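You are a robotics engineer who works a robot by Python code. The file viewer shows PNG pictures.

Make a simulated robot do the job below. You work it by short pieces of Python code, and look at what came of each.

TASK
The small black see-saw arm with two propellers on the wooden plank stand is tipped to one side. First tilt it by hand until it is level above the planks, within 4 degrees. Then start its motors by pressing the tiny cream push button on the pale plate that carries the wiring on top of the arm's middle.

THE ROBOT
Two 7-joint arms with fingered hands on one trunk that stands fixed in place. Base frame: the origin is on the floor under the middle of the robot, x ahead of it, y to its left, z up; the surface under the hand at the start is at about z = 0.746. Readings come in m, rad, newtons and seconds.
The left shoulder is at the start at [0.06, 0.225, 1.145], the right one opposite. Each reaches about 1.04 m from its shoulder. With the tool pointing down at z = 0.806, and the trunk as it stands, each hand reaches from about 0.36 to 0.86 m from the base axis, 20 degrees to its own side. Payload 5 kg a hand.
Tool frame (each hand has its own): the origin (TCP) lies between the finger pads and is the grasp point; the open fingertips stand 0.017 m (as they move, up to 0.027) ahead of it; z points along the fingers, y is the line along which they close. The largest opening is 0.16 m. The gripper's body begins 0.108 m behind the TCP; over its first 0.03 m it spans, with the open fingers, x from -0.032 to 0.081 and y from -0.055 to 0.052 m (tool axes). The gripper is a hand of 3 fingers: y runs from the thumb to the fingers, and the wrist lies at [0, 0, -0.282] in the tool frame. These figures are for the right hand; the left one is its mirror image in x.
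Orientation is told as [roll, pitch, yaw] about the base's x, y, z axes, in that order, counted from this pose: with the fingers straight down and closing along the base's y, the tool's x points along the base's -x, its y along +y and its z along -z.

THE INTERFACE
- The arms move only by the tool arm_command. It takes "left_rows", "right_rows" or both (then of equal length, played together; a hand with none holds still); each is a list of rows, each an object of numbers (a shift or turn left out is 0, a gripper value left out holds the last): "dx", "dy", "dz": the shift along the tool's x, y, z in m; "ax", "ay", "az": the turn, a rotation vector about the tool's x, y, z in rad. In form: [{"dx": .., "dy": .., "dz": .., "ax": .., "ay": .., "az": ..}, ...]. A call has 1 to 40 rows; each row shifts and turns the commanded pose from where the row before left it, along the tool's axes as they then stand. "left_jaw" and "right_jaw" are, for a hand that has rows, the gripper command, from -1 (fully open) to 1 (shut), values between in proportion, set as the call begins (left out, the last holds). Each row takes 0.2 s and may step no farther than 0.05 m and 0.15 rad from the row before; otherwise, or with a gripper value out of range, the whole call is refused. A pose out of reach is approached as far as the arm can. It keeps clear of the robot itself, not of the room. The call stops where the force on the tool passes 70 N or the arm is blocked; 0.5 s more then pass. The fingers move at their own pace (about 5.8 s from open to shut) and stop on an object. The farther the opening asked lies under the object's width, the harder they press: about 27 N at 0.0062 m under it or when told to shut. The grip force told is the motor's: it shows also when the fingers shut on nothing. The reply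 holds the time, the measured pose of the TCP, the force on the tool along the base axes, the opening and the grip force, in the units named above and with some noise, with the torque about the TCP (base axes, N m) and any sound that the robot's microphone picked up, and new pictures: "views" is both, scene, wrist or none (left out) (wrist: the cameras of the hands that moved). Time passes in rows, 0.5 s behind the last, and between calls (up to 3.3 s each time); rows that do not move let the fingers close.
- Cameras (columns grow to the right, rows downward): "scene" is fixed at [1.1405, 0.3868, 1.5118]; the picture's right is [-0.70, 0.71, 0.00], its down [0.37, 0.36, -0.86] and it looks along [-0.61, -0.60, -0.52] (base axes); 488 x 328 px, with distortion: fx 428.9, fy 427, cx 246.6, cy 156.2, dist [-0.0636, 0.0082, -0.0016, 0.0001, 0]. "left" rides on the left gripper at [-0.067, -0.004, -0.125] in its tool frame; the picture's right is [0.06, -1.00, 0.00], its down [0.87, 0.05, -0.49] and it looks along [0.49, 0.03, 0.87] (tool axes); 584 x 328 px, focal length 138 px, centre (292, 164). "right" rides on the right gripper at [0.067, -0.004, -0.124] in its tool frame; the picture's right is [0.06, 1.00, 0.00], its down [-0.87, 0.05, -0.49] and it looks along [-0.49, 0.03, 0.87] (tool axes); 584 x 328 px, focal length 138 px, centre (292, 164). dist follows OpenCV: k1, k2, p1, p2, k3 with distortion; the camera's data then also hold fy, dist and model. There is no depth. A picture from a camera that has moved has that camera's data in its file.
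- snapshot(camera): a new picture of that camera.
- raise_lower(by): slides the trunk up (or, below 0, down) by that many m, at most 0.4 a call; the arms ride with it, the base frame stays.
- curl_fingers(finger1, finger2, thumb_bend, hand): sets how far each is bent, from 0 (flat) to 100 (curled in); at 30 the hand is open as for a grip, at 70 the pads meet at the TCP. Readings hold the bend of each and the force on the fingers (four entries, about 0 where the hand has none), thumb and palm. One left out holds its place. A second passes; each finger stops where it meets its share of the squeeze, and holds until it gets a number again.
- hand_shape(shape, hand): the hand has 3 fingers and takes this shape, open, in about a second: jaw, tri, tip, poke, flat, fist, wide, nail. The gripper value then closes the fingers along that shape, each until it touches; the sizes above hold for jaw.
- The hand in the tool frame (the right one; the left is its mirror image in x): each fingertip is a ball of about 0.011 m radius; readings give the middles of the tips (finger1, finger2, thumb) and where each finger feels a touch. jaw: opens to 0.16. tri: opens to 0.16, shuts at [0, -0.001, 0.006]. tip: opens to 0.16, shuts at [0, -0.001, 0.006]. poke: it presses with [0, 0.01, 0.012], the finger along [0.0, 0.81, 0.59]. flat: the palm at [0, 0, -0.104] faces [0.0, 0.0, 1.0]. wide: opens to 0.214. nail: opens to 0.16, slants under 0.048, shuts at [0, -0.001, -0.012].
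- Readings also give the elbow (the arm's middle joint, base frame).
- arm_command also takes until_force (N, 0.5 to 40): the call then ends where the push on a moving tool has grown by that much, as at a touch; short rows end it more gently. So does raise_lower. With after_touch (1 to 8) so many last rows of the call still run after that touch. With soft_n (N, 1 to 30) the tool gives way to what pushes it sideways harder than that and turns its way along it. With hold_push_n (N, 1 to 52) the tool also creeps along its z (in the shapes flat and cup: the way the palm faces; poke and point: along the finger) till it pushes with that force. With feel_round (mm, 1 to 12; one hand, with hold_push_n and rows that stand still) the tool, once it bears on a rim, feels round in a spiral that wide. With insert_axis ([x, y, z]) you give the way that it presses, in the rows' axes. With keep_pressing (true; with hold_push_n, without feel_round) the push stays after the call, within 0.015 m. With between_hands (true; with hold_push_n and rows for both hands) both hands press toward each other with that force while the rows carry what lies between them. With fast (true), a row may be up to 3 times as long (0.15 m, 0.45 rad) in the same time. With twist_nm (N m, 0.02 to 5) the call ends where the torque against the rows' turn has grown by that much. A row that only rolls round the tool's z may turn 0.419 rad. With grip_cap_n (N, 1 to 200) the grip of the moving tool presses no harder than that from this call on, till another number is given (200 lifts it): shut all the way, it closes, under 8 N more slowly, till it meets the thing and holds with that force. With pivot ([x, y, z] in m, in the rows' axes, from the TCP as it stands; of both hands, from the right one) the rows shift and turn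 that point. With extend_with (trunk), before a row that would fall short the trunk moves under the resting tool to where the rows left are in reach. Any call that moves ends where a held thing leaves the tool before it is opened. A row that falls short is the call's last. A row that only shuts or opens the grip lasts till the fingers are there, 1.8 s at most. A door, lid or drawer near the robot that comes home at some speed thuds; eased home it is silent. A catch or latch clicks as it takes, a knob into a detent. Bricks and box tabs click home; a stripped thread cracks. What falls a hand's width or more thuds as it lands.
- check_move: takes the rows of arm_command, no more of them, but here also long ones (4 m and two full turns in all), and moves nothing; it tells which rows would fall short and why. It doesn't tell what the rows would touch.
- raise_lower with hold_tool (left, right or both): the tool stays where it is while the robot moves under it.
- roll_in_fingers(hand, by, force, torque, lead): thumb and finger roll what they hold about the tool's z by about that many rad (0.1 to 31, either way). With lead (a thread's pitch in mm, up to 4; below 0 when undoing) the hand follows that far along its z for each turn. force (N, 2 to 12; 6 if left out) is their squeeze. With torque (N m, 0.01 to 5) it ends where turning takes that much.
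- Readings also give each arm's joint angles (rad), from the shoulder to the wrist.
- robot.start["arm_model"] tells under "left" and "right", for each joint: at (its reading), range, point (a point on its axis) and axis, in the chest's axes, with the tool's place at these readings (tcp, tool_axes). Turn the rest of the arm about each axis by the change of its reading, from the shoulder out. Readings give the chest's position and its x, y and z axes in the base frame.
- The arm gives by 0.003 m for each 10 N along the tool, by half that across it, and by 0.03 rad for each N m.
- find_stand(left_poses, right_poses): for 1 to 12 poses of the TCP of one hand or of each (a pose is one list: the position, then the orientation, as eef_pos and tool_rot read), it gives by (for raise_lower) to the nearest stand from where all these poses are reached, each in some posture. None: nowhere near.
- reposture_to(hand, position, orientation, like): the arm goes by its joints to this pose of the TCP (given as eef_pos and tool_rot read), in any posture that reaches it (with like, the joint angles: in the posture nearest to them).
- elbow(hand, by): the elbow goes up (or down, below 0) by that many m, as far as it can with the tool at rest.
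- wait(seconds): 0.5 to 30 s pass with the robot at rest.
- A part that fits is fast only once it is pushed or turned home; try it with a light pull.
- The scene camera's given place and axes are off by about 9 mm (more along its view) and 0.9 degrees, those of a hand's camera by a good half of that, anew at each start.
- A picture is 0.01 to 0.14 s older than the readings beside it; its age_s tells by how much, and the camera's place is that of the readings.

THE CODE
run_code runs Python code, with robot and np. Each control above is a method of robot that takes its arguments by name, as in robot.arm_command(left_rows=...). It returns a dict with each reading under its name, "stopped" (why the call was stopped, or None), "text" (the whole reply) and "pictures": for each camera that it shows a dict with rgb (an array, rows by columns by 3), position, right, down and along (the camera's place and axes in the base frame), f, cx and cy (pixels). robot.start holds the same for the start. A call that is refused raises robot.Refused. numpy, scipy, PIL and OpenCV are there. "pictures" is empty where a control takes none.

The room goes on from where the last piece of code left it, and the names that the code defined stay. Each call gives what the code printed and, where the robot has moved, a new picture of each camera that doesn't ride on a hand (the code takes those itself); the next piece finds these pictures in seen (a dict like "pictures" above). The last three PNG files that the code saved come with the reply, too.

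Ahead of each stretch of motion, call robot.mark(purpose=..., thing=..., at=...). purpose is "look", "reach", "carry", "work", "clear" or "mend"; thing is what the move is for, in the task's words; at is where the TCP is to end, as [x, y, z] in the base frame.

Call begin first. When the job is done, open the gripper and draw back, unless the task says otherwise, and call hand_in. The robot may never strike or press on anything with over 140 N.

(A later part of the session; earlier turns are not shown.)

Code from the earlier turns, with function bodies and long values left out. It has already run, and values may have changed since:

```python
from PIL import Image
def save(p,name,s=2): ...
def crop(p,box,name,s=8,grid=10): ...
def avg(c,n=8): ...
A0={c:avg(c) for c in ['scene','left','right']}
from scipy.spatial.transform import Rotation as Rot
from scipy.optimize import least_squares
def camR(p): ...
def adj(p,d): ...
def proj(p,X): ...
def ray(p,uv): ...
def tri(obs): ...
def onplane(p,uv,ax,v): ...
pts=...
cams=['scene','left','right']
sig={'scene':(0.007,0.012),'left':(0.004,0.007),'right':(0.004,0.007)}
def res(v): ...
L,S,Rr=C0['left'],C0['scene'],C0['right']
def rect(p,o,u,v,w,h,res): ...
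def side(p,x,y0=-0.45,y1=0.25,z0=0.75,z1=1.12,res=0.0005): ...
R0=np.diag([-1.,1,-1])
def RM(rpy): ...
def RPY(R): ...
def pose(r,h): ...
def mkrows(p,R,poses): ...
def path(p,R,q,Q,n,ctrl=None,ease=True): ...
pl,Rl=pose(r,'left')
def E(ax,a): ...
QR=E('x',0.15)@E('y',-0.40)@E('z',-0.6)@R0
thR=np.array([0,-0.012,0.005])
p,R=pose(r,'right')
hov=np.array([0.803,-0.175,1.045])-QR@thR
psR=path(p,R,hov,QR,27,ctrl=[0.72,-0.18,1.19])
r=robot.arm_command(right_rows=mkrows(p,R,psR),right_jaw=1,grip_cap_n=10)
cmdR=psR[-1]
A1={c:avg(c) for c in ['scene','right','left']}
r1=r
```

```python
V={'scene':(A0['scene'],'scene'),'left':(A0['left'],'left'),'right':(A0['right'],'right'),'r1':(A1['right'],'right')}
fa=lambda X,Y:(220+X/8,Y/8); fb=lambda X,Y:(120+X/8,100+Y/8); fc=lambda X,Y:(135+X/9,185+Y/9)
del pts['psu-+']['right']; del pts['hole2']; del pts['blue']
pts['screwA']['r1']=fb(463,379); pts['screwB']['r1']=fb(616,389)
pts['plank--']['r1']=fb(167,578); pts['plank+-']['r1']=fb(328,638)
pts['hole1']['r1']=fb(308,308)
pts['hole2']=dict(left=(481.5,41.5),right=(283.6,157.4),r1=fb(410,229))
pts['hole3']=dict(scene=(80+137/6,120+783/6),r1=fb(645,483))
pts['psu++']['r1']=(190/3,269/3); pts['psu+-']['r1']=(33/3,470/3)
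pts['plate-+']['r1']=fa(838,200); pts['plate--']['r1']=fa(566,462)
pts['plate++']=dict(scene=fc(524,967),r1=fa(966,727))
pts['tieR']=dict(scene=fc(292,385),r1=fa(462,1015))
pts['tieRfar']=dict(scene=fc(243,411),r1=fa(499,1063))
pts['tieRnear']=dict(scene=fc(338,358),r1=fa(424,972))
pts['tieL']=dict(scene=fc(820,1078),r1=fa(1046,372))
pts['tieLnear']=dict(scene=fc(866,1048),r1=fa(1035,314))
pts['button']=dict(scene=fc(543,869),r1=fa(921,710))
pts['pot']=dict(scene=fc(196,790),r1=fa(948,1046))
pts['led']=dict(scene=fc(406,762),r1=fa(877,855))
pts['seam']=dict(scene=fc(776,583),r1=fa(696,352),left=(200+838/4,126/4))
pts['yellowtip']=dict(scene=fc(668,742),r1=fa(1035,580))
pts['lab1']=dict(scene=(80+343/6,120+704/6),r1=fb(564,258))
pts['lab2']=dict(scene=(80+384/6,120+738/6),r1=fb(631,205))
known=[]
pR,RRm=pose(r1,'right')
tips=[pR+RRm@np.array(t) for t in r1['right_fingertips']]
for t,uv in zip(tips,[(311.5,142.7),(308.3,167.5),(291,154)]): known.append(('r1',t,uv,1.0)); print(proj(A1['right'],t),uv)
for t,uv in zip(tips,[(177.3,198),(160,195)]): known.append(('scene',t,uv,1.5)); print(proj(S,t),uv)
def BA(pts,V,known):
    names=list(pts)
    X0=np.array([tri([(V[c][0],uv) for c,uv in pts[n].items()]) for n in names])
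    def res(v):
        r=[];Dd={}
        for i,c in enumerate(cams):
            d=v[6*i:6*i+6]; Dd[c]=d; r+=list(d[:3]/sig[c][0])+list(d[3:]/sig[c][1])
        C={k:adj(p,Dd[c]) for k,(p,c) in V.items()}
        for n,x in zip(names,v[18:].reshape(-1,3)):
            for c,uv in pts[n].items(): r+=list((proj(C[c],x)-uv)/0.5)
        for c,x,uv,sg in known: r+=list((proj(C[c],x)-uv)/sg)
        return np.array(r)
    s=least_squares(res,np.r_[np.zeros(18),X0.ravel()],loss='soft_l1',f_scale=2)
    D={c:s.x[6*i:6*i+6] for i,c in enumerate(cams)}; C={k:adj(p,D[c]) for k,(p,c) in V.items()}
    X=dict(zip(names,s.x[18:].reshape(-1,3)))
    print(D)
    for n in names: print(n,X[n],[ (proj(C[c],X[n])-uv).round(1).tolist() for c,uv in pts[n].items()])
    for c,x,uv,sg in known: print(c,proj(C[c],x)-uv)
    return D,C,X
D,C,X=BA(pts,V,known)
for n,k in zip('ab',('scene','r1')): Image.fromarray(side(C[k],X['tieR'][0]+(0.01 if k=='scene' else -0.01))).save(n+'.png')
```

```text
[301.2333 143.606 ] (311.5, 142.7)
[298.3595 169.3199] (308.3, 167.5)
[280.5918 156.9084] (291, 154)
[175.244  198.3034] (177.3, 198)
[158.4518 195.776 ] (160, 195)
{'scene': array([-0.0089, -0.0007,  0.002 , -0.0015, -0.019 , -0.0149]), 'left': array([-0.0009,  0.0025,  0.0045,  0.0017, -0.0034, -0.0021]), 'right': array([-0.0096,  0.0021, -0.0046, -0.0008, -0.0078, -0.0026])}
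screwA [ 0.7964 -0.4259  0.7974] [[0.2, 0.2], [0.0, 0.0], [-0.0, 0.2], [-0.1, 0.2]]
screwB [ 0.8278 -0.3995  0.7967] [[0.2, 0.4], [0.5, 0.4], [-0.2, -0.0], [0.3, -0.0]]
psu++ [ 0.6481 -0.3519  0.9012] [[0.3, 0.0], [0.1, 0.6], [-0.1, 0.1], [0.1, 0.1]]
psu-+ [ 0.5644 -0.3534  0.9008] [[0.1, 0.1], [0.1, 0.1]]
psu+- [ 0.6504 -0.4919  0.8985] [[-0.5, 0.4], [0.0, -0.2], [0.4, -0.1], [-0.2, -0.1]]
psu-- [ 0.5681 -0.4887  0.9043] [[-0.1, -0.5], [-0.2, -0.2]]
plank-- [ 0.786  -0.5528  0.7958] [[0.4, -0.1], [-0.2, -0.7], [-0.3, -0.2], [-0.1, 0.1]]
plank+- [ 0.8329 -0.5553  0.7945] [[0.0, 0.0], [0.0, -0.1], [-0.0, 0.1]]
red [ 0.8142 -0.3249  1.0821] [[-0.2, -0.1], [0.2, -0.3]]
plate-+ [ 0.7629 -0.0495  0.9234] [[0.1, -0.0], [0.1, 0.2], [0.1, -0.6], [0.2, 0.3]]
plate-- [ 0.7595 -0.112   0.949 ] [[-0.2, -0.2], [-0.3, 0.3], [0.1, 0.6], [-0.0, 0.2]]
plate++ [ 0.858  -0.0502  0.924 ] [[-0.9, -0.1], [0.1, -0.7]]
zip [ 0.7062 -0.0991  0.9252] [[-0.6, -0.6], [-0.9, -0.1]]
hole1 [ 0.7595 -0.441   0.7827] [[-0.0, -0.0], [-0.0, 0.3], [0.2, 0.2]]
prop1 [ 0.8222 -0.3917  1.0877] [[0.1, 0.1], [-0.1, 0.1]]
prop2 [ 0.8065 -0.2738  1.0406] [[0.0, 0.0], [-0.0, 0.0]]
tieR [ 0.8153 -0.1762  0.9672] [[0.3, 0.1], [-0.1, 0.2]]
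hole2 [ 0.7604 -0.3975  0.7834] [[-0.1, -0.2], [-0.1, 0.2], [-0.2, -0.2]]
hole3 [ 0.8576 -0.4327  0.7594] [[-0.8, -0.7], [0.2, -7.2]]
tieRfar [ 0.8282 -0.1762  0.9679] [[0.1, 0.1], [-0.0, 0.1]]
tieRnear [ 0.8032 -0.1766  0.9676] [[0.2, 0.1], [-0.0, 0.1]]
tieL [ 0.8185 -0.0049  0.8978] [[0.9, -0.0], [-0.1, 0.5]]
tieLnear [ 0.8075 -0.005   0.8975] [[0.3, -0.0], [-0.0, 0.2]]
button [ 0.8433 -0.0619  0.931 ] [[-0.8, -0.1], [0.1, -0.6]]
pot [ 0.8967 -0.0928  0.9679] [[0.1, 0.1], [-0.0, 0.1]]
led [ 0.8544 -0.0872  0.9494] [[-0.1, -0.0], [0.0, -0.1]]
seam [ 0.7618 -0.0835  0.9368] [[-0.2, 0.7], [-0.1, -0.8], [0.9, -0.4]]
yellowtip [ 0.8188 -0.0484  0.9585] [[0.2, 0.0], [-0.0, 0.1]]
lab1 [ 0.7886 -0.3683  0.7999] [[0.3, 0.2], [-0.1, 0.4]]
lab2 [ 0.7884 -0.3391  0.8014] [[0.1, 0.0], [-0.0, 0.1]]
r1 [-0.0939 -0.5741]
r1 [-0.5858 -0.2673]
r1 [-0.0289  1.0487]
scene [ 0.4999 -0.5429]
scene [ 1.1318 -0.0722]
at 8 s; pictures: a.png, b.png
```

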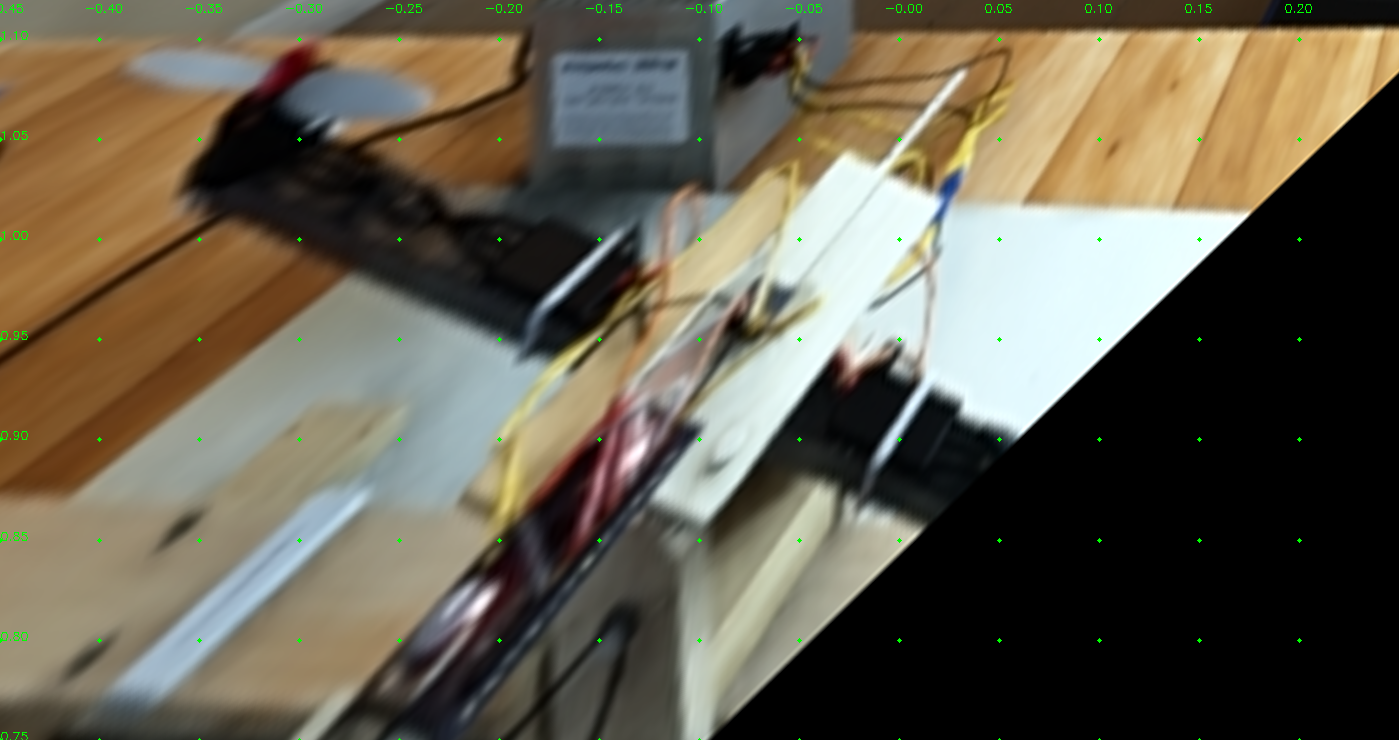

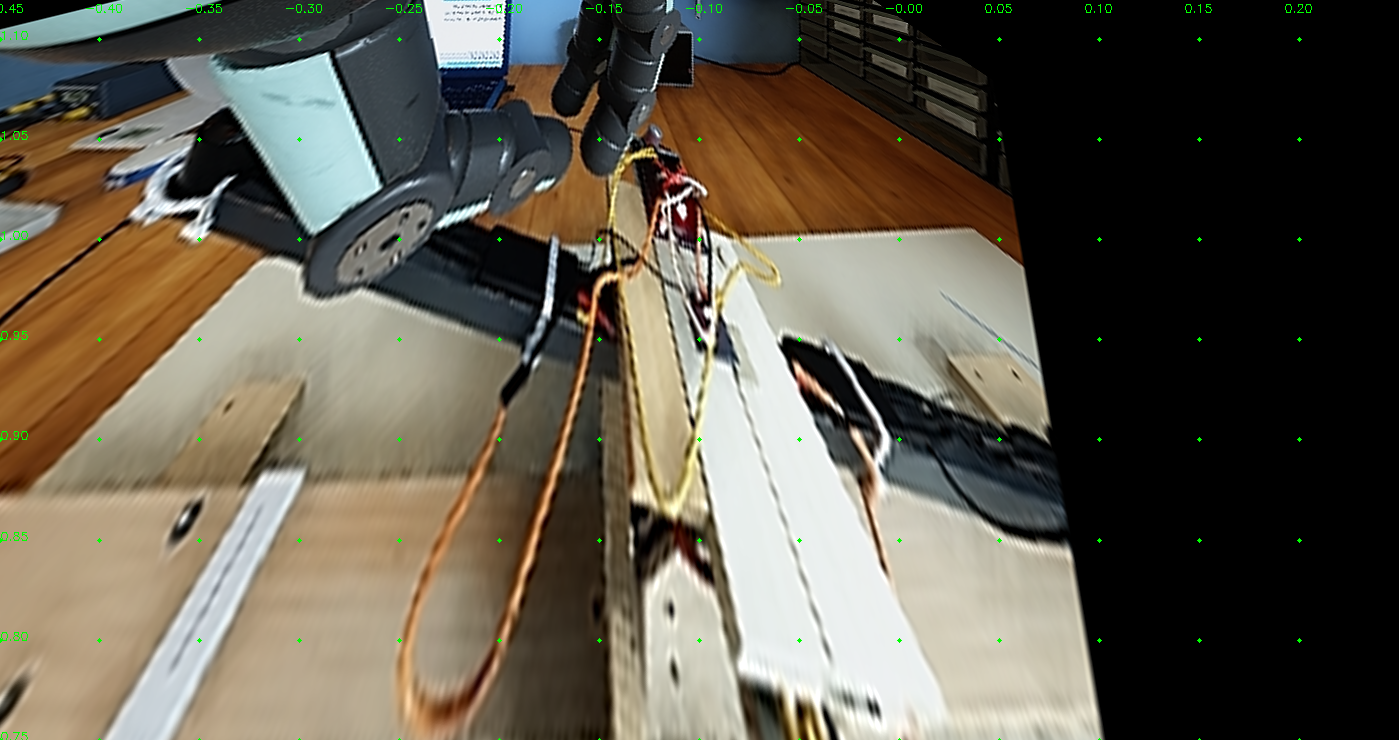

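```python
del pts['hole3']
def plane(p,a,b):
    o,d1=ray(p,a);_,d2=ray(p,b);n=np.cross(d1,d2);n/=np.linalg.norm(n);return n,n@o
pls=[plane(C['r1'],fa(377,0),fa(520,330)),plane(C['scene'],fc(920,477),fc(778,560)),plane(C['left'],(405.9,64),(416.2,32))]
for x in (0.71,0.73,0.75):
    A=np.array([n[1:] for n,d in pls]);b=np.array([d-n[0]*x for n,d in pls]); print(x,np.linalg.lstsq(A,b,rcond=None)[:2])
# lower edge of the bar on its near face
for uv in [fb(548,825),fb(738,622),fa(70,1285),fa(335,990),fa(520,797),fa(890,390),fa(985,295),fa(1240,25)]: print(onplane(C['r1'],uv,0,0.806))
print('esc end',tri([(C['r1'],fa(360,1190)),(C['scene'],fc(165,290))]),tri([(C['r1'],fa(305,1135)),(C['scene'],fc(238,250))]))
```

```text
0.71 (array([-0.1031,  0.9201]), array([0.]))
0.73 (array([-0.1036,  0.9207]), array([0.]))
0.75 (array([-0.1041,  0.9214]), array([0.]))
[ 0.806  -0.3469  1.0042]
[ 0.806  -0.2998  0.9871]
[ 0.806  -0.266   0.9761]
[ 0.806  -0.1948  0.9469]
[ 0.806  -0.1435  0.9297]
[ 0.806  -0.0312  0.8854]
[ 0.806  -0.0031  0.8774]
[0.806  0.0788 0.8485]
esc end [ 0.8245 -0.2106  0.9791] [ 0.8064 -0.2093  0.981 ]
at 8 s; pictures: none, as the robot has not moved
```

```python
PIV=np.array([0.8155,-0.105,0.921])
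def armpt(u,w,th,dx=0): return PIV+E('x',-th)@np.array([dx,u,w])
thR=np.array([0,-0.011,0.005])
def Qr(roll): return E('x',roll)@E('y',-0.40)@E('z',-0.6)@R0
th0=np.radians(22)
def pushpose(th,w=0.0264):
    k=1-th/th0; Q=Qr(0.0+0.15*k)
    return armpt(-0.109+0.002*k,w,th)-Q@thR,Q
pre=pushpose(th0,0.0264+0.010)
a=path(*cmdR,*pre,6)
arc=[pushpose(th0,0.0264+d) for d in (0.0066,0.0033,0)]+[pushpose(np.radians(t)) for t in np.linspace(22,5,12)[1:]]
print(robot.check_move(right_rows=mkrows(*cmdR,a+arc))['text'])
robot.mark(purpose='reach',thing='black see-saw arm',at=pre[0].tolist())
r=robot.arm_command(right_rows=mkrows(*cmdR,a)); cmdR=a[-1]
print(r['stopped'],r['right_eef_pos'],cmdR[0],r['right_force'],r['right_finger forces'])
if r['stopped'] is None and np.linalg.norm(r['right_force'])<4:
    robot.mark(purpose='work',thing='black see-saw arm',at=arc[-1][0].tolist())
    r=robot.arm_command(right_rows=mkrows(*cmdR,arc),until_force=12); cmdR=arc[-1]
    print(r['text'],cmdR[0])
r2=r
A2={c:avg(c) for c in ['scene','right','left']}
crop(A2['scene'],(60,100,320,328),'a.png',5)
crop(A2['right'],(100,0,484,250),'b.png',4,grid=20)
Image.fromarray(side(adj(A2['scene'],D['scene']),0.825)).save('c.png')
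```

```text
every row is in reach
right fingertips at the last pose, as now bent (base frame): [[0.816, -0.186, 0.958], [0.839, -0.204, 0.966], [0.817, -0.21, 0.957]]
None [0.8199, -0.1839, 1.0018] [ 0.8193 -0.1833  1.0026] [0.1, -1.0, 0.4] [0.0, 0.0, 0.0, 0.0, 0.0, 0.0]
time_s: 12.9
left_eef_pos: [0.6169, 0.1619, 1.1885]
left_tool_rot: [-0.001, 0.001, -0.001]
left_force: [0.0, -1.1, 0.4]
left_ft_torque: [0.0, 0.0, -0.01]
left_opening: 0.0003
left_finger_force: 0.1
left_shape: poke
left_bend: [70.0, 70.0, 100.0]
left_finger forces: [0.1, 0.1, 0.1, 0.0, 0.0, 0.0]
left_fingertips: [[-0.0153, 0.0259, -0.0253], [0.0155, 0.026, -0.0249], [-0.001, 0.0301, -0.0226]]
left_joint angles: [-0.337, 0.511, -0.059, 1.3, -0.838, 1.726, 1.382]
left_elbow: [0.277, 0.2726, 1.4833]
right_eef_pos: [0.819, -0.2022, 0.9644]
right_tool_rot: [0.33, -0.259, -0.671]
right_force: [0.0, -0.2, 0.5]
right_ft_torque: [0.02, 0.0, 0.01]
right_opening: 0.0
right_finger_force: 2.7
right_shape: jaw
right_bend: [71.0, 71.0, 70.0]
right_finger forces: [0.0, 0.0, 0.1, 0.0, 0.0, 0.0]
right_fingertips: [[0.0149, 0.0055, 0.006], [-0.0145, 0.0065, 0.0054], [0.0, -0.0068, 0.0051]]
right_joint angles: [0.0, 0.866, 0.058, 1.269, -0.656, 0.757, -0.866]
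right_elbow: [0.3905, -0.303, 1.3608]
right joints allow a turn about the tool's z of: [5.061, -2.269]
trunk travel left (down, up): [-0.533, 0.057]
chest position: [-0.0002, 0.0, 1.1442]
chest axes: [[1.0, 0.0, -0.0001], [0.0, 1.0, 0.0001], [0.0001, -0.0001, 1.0]] [ 0.8193 -0.2015  0.9647]
at 13 s; pictures: scene, a.png, b.png, c.png
```

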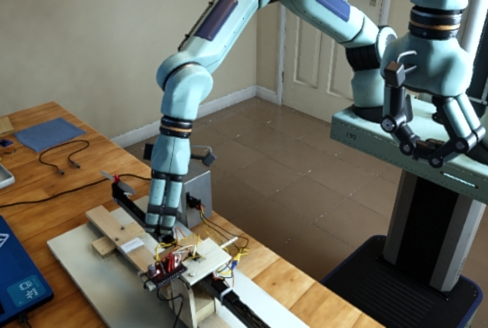

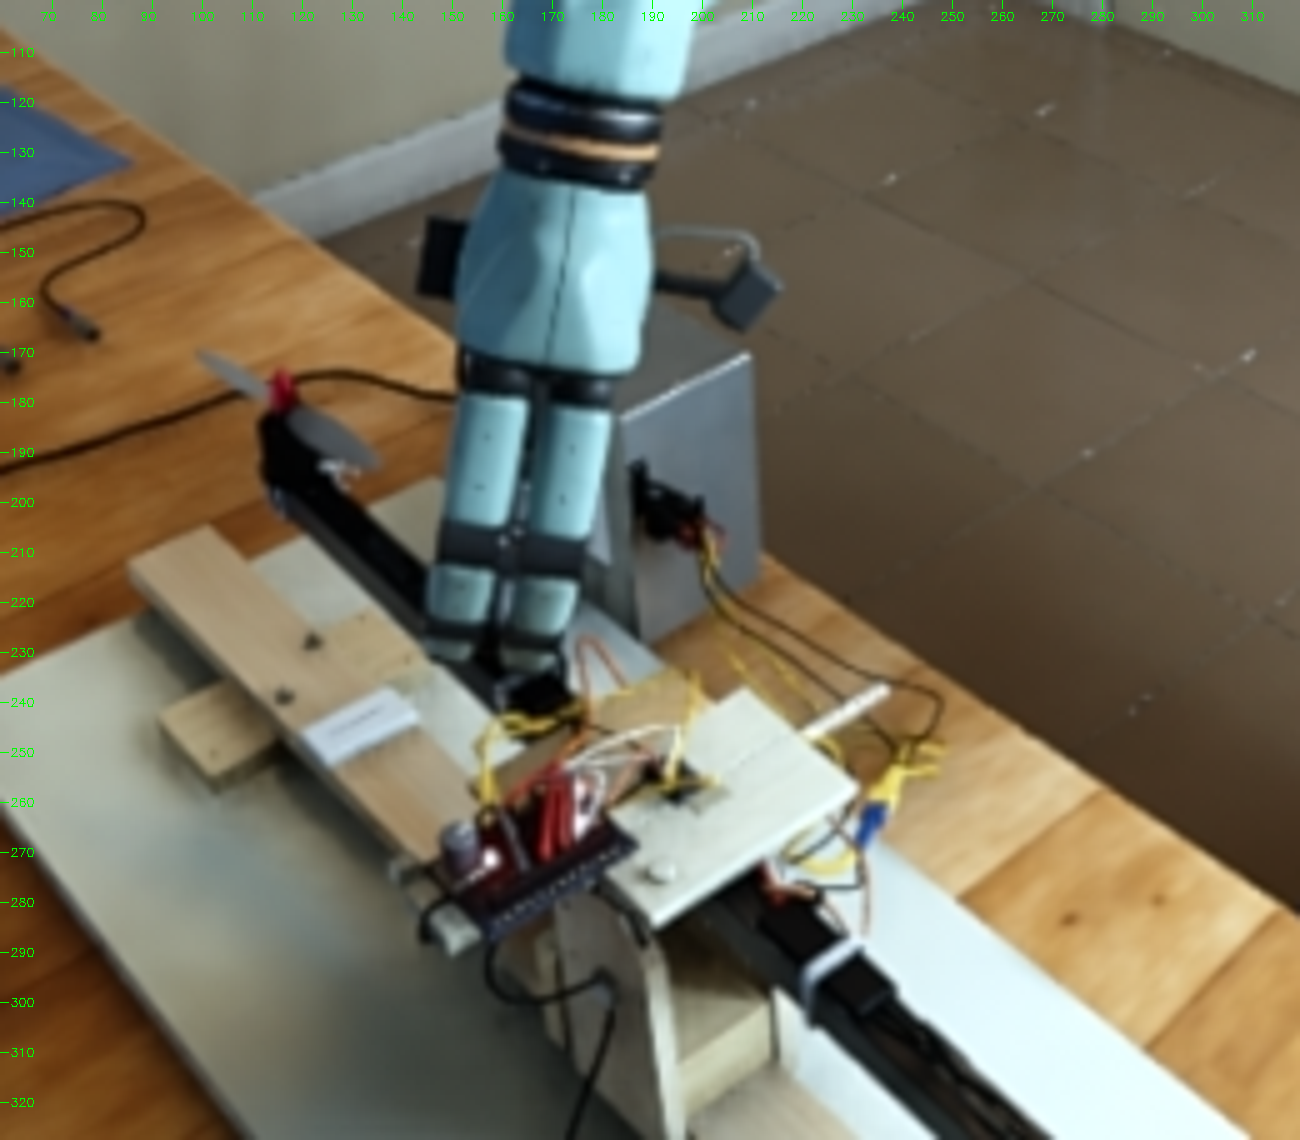

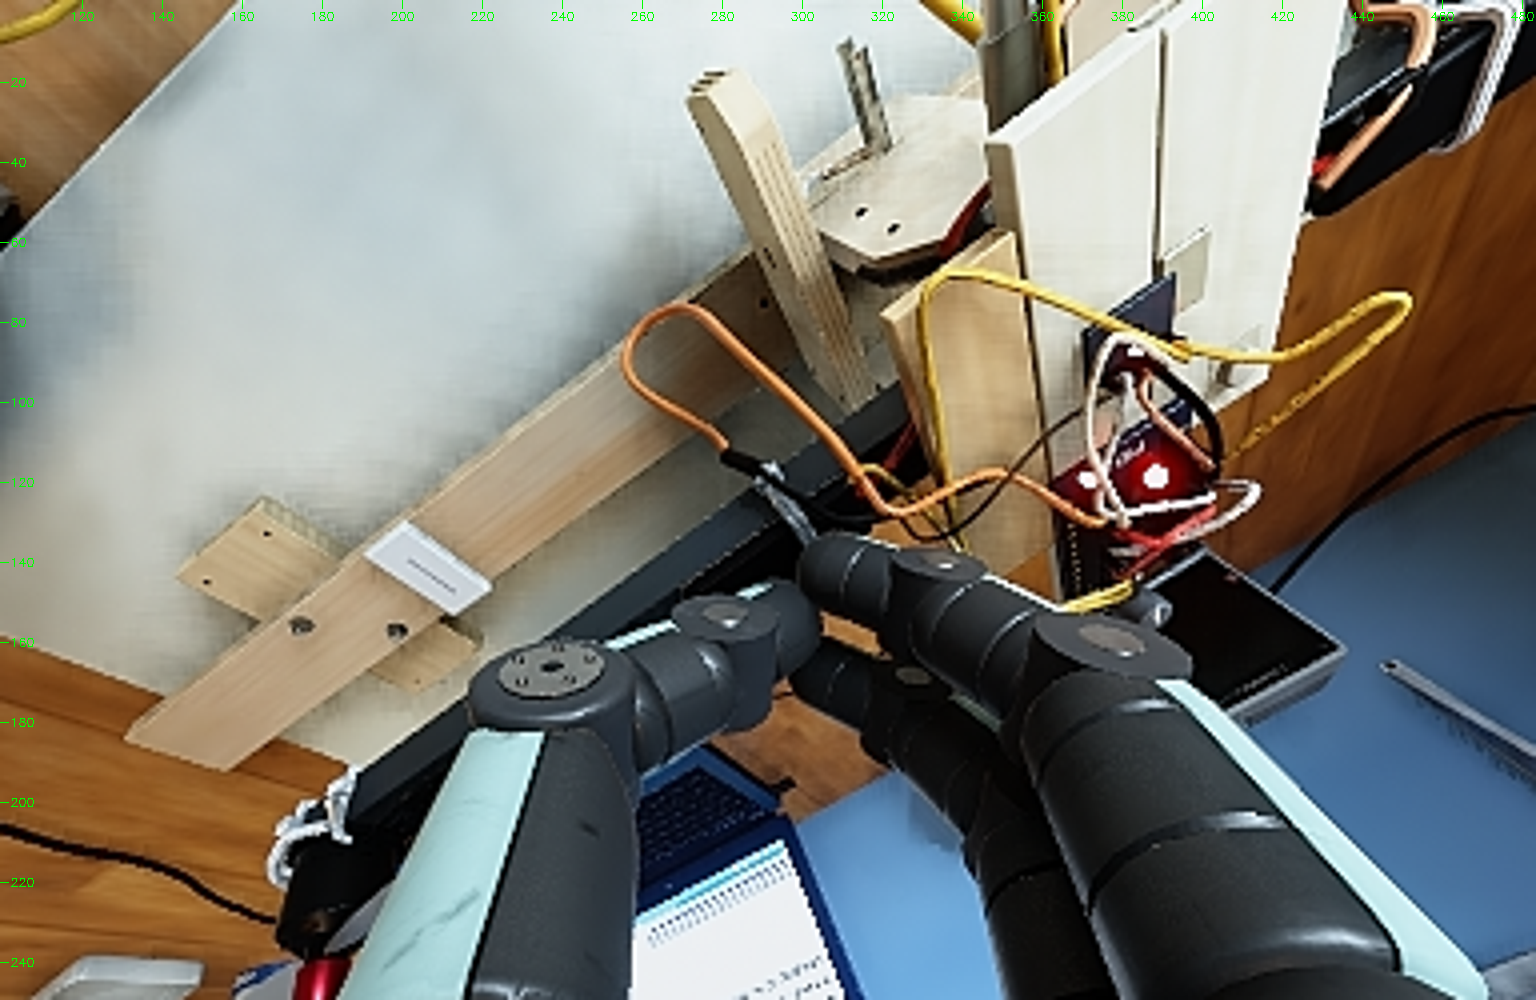

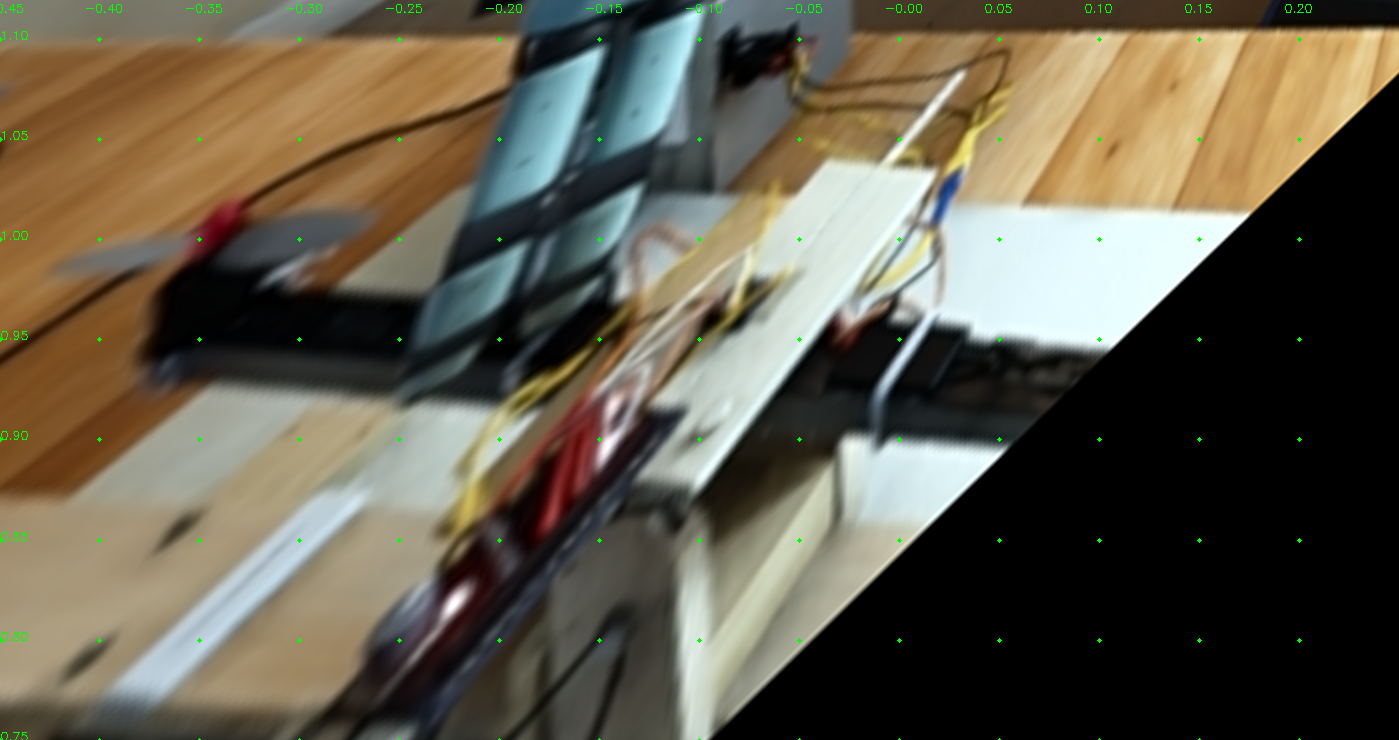

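```python
from scipy.ndimage import map_coordinates, gaussian_filter1d
def edgepts(p,a,b,hw=2.5,n=None):
    g=p['rgb'].astype(float).mean(2); a=np.array(a,float);b=np.array(b,float); d=b-a; Ln=np.linalg.norm(d); nn=np.array([-d[1],d[0]])/Ln
    s=np.arange(-hw-2,hw+2.01,0.1); out=[]
    for t in np.linspace(0,1,n or int(Ln)):
        q=a+t*d+s[:,None]*nn; v=map_coordinates(g,[q[:,1]-.5,q[:,0]-.5],order=1,mode='nearest')
        gr=np.abs(gaussian_filter1d(v,7,order=1)); gr[np.abs(s)>hw]=0; out.append(q[gr.argmax()])
    return np.array(out)
def lineplane(p,segs,hw=2.5):
    P=np.vstack([edgepts(p,a,b,hw) for a,b in segs]); d=np.array([ray(p,uv)[1] for uv in P]); k=np.ones(len(d),bool)
    for i in range(4):
        n=np.linalg.svd(d[k])[2][-1]; e=np.abs(d@n)*p['f']; k=e<max(0.3,2.5*np.median(e))
    return n,np.median(e)
def ang(n1,n2):
    d=np.cross(n1,n2); d*=np.sign(d[1]); return np.degrees([np.arctan2(-d[2],d[1]),np.arctan2(d[0],d[1])])
C2={c:adj(A2[c],D[c]) for c in A2}
ga=lambda X,Y:(60+X/5,100+Y/5); gb=lambda X,Y:(100+X/4,Y/4)
nS,e1=lineplane(C2['scene'],[(ga(312,541),ga(410,632)),(ga(830,1031),ga(935,1133))])
nR,e2=lineplane(C2['right'],[(gb(368,765),gb(462,700)),(gb(570,628),gb(745,503))])
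pS,e3=lineplane(C2['scene'],[(ga(135,569),ga(215,644))])
pR_,e4=lineplane(C2['right'],[(gb(425,503),gb(610,364)),(gb(175,690),gb(245,637))])
print(e1,e2,e3,e4,'bar tilt,yaw',ang(nS,nR),'plank',ang(pS,pR_))
nv=np.array([1,-np.tan(np.radians(1.2)),0]); print(ang(nS,nv),ang(nR,nv),ang(pS,nv),ang(pR_,nv))
AX=E('z',-np.radians(1.2))@np.array([1,0,0])
def turned(x,dth): return PIV+Rot.from_rotvec(AX*dth).as_matrix()@(x-PIV)
for n,uv in dict(red=ga(282,369),tieL=ga(835,958)).items():
    s=least_squares(lambda t:proj(C2['scene'],turned(X[n],t[0]))-uv,[0.3]); print(n,22.05-np.degrees(s.x),s.fun)
crop(A2['right'],(360,40,470,140),'a.png',10)
crop(A2['scene'],(160,235,240,300),'b.png',14)
crop(A2['left'],(200,0,584,130),'c.png',4)
```

```text
0.03680610946400346 0.0740752806421348 0.046752100728413286 0.1805261369971693 bar tilt,yaw [2.7912 0.9113] plank [0.8735 0.5375]
[2.2137 1.2   ] [3.2474 1.2   ] [-0.7306  1.2   ] [3.2535 1.2   ]
red [2.7404] [-0.4419  0.0057]
tieL [1.8845] [ 0.2278 -0.0317]
at 13 s; pictures: a.png, b.png, c.png
```

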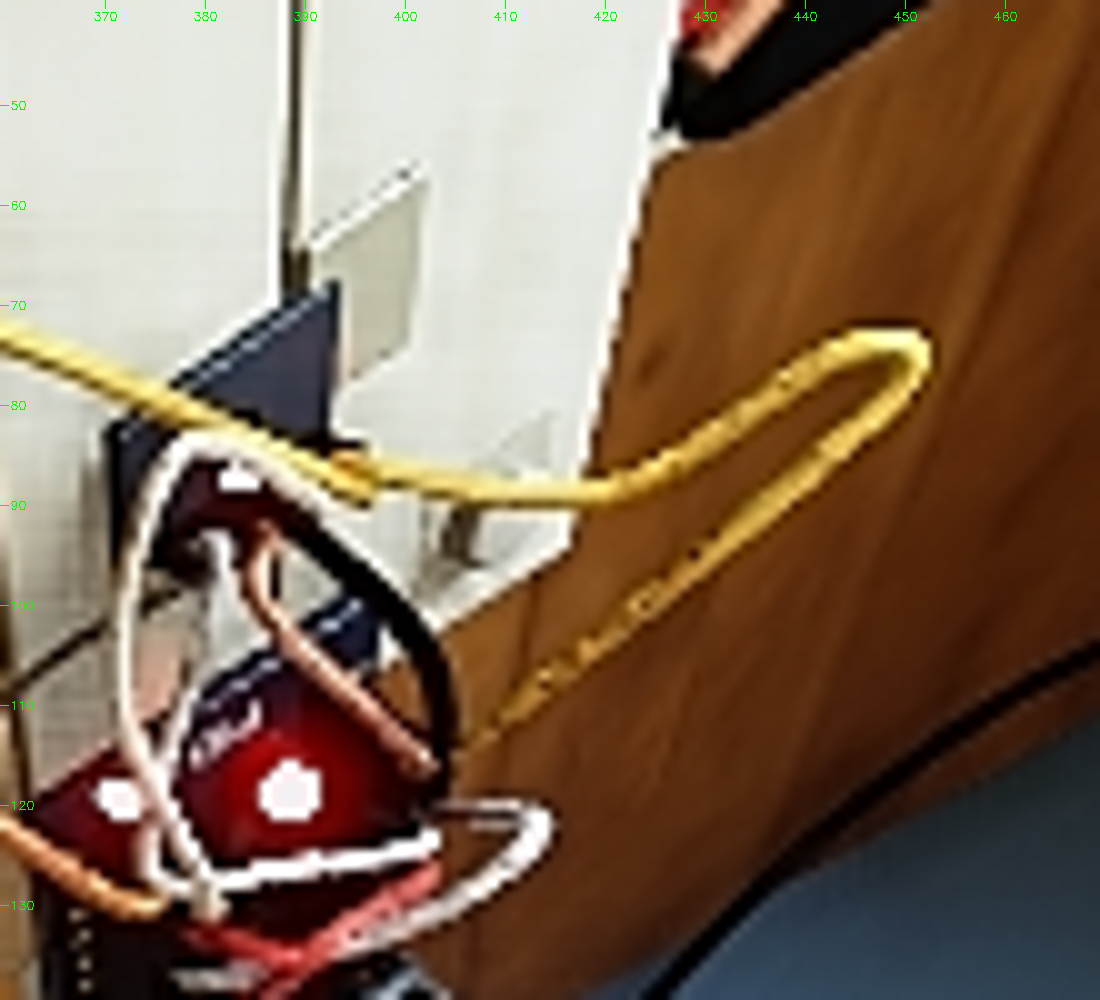

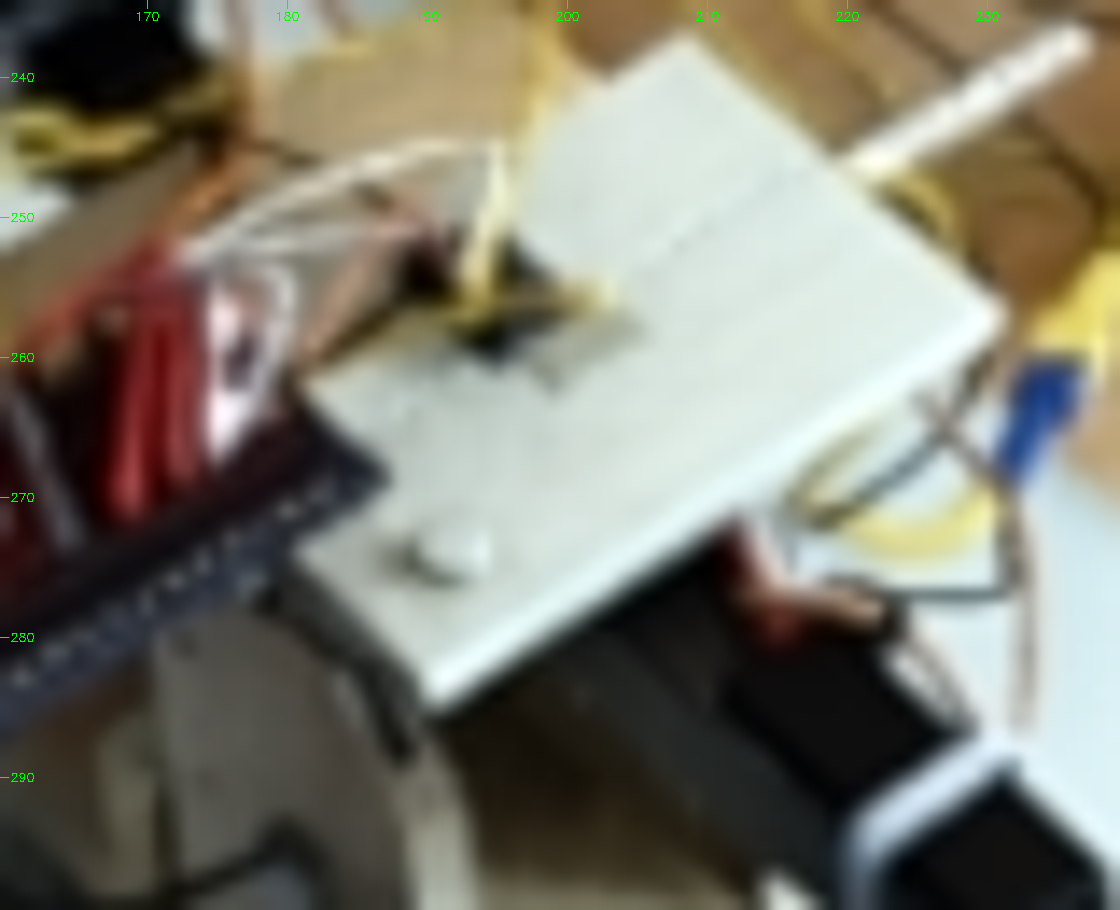

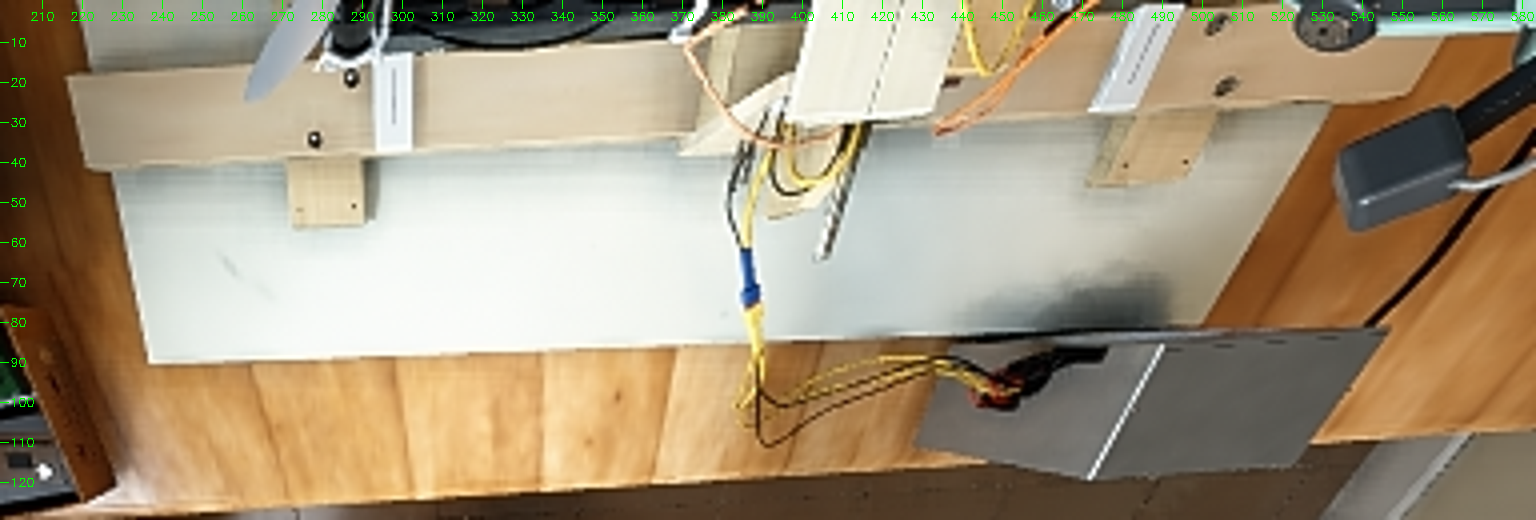

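```python
arc=[pushpose(np.radians(t)) for t in (4.3,3.6,3.0,2.5,2.2,2.1)]
robot.mark(purpose='work',thing='black see-saw arm',at=arc[-1][0].tolist())
r=robot.arm_command(right_rows=mkrows(*cmdR,arc),until_force=10); cmdR=arc[-1]
def show(r,h): print(r['time_s'],r['stopped'],{k[len(h)+1:]:v for k,v in r.items() if k.startswith(h) and 'joint' not in k},[l for l in r['text'].split('\n') if not l.startswith(('left','right','chest','trunk','time'))])
show(r,'right'); r3=r
A3={c:avg(c) for c in ['scene','right','left']}
C3={c:adj(A3[c],D[c]) for c in A3}
def redc(p,box=(100,135,135,215)):
    x0,y0,x1,y1=box; a=p['rgb'][y0:y1,x0:x1].astype(float)
    w=np.clip(a[...,0]-2.2*a[...,1]-5,0,None)*(a[...,2]>0.8*a[...,1]); yy,xx=np.mgrid[y0:y1,x0:x1]+.5
    return np.array([(w*xx).sum(),(w*yy).sum()])/w.sum()
red0=onplane(C['scene'],redc(A0['scene']),0,0.8145)
def tilt(p):
    uv=redc(p); s=least_squares(lambda t:proj(C['scene'],turned(red0,t[0]))-uv,[0.3]); return 22.05-np.degrees(s.x[0]),s.fun,uv
for A in (A1,A2,A3): print(tilt(A['scene']))
crop(A3['scene'],(60,100,320,328),'a.png',5)
crop(A3['right'],(100,0,484,250),'b.png',4,grid=20)
crop(A3['right'],(370,50,470,130),'c.png',12)
```

```text
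14.9 None {'eef_pos': [0.82, -0.2037, 0.9612], 'tool_rot': [0.349, -0.244, -0.672], 'force': [-0.2, 0.0, 0.5], 'ft_torque': [0.02, -0.03, -0.03], 'opening': 0.0, 'finger_force': 9.7, 'shape': 'jaw', 'bend': [71.0, 71.0, 70.0], 'finger forces': [0.1, 0.0, 0.1, 0.0, 0.0, 0.0], 'fingertips': [[0.0149, 0.0055, 0.006], [-0.0145, 0.0065, 0.0054], [0.0, -0.0068, 0.0051]], 'elbow': [0.3899, -0.3078, 1.3588]} []
(np.float64(21.72079899664391), array([0.229 , 0.0627]), array([118.6926, 153.0781]))
(np.float64(3.0207278290184227), array([ 0.0405, -0.0018]), array([116.57  , 178.5722]))
(np.float64(-0.10876486302930388), array([ 0.0618, -0.005 ]), array([116.8477, 183.3425]))
at 15 s; pictures: scene, a.png, b.png, c.png
```

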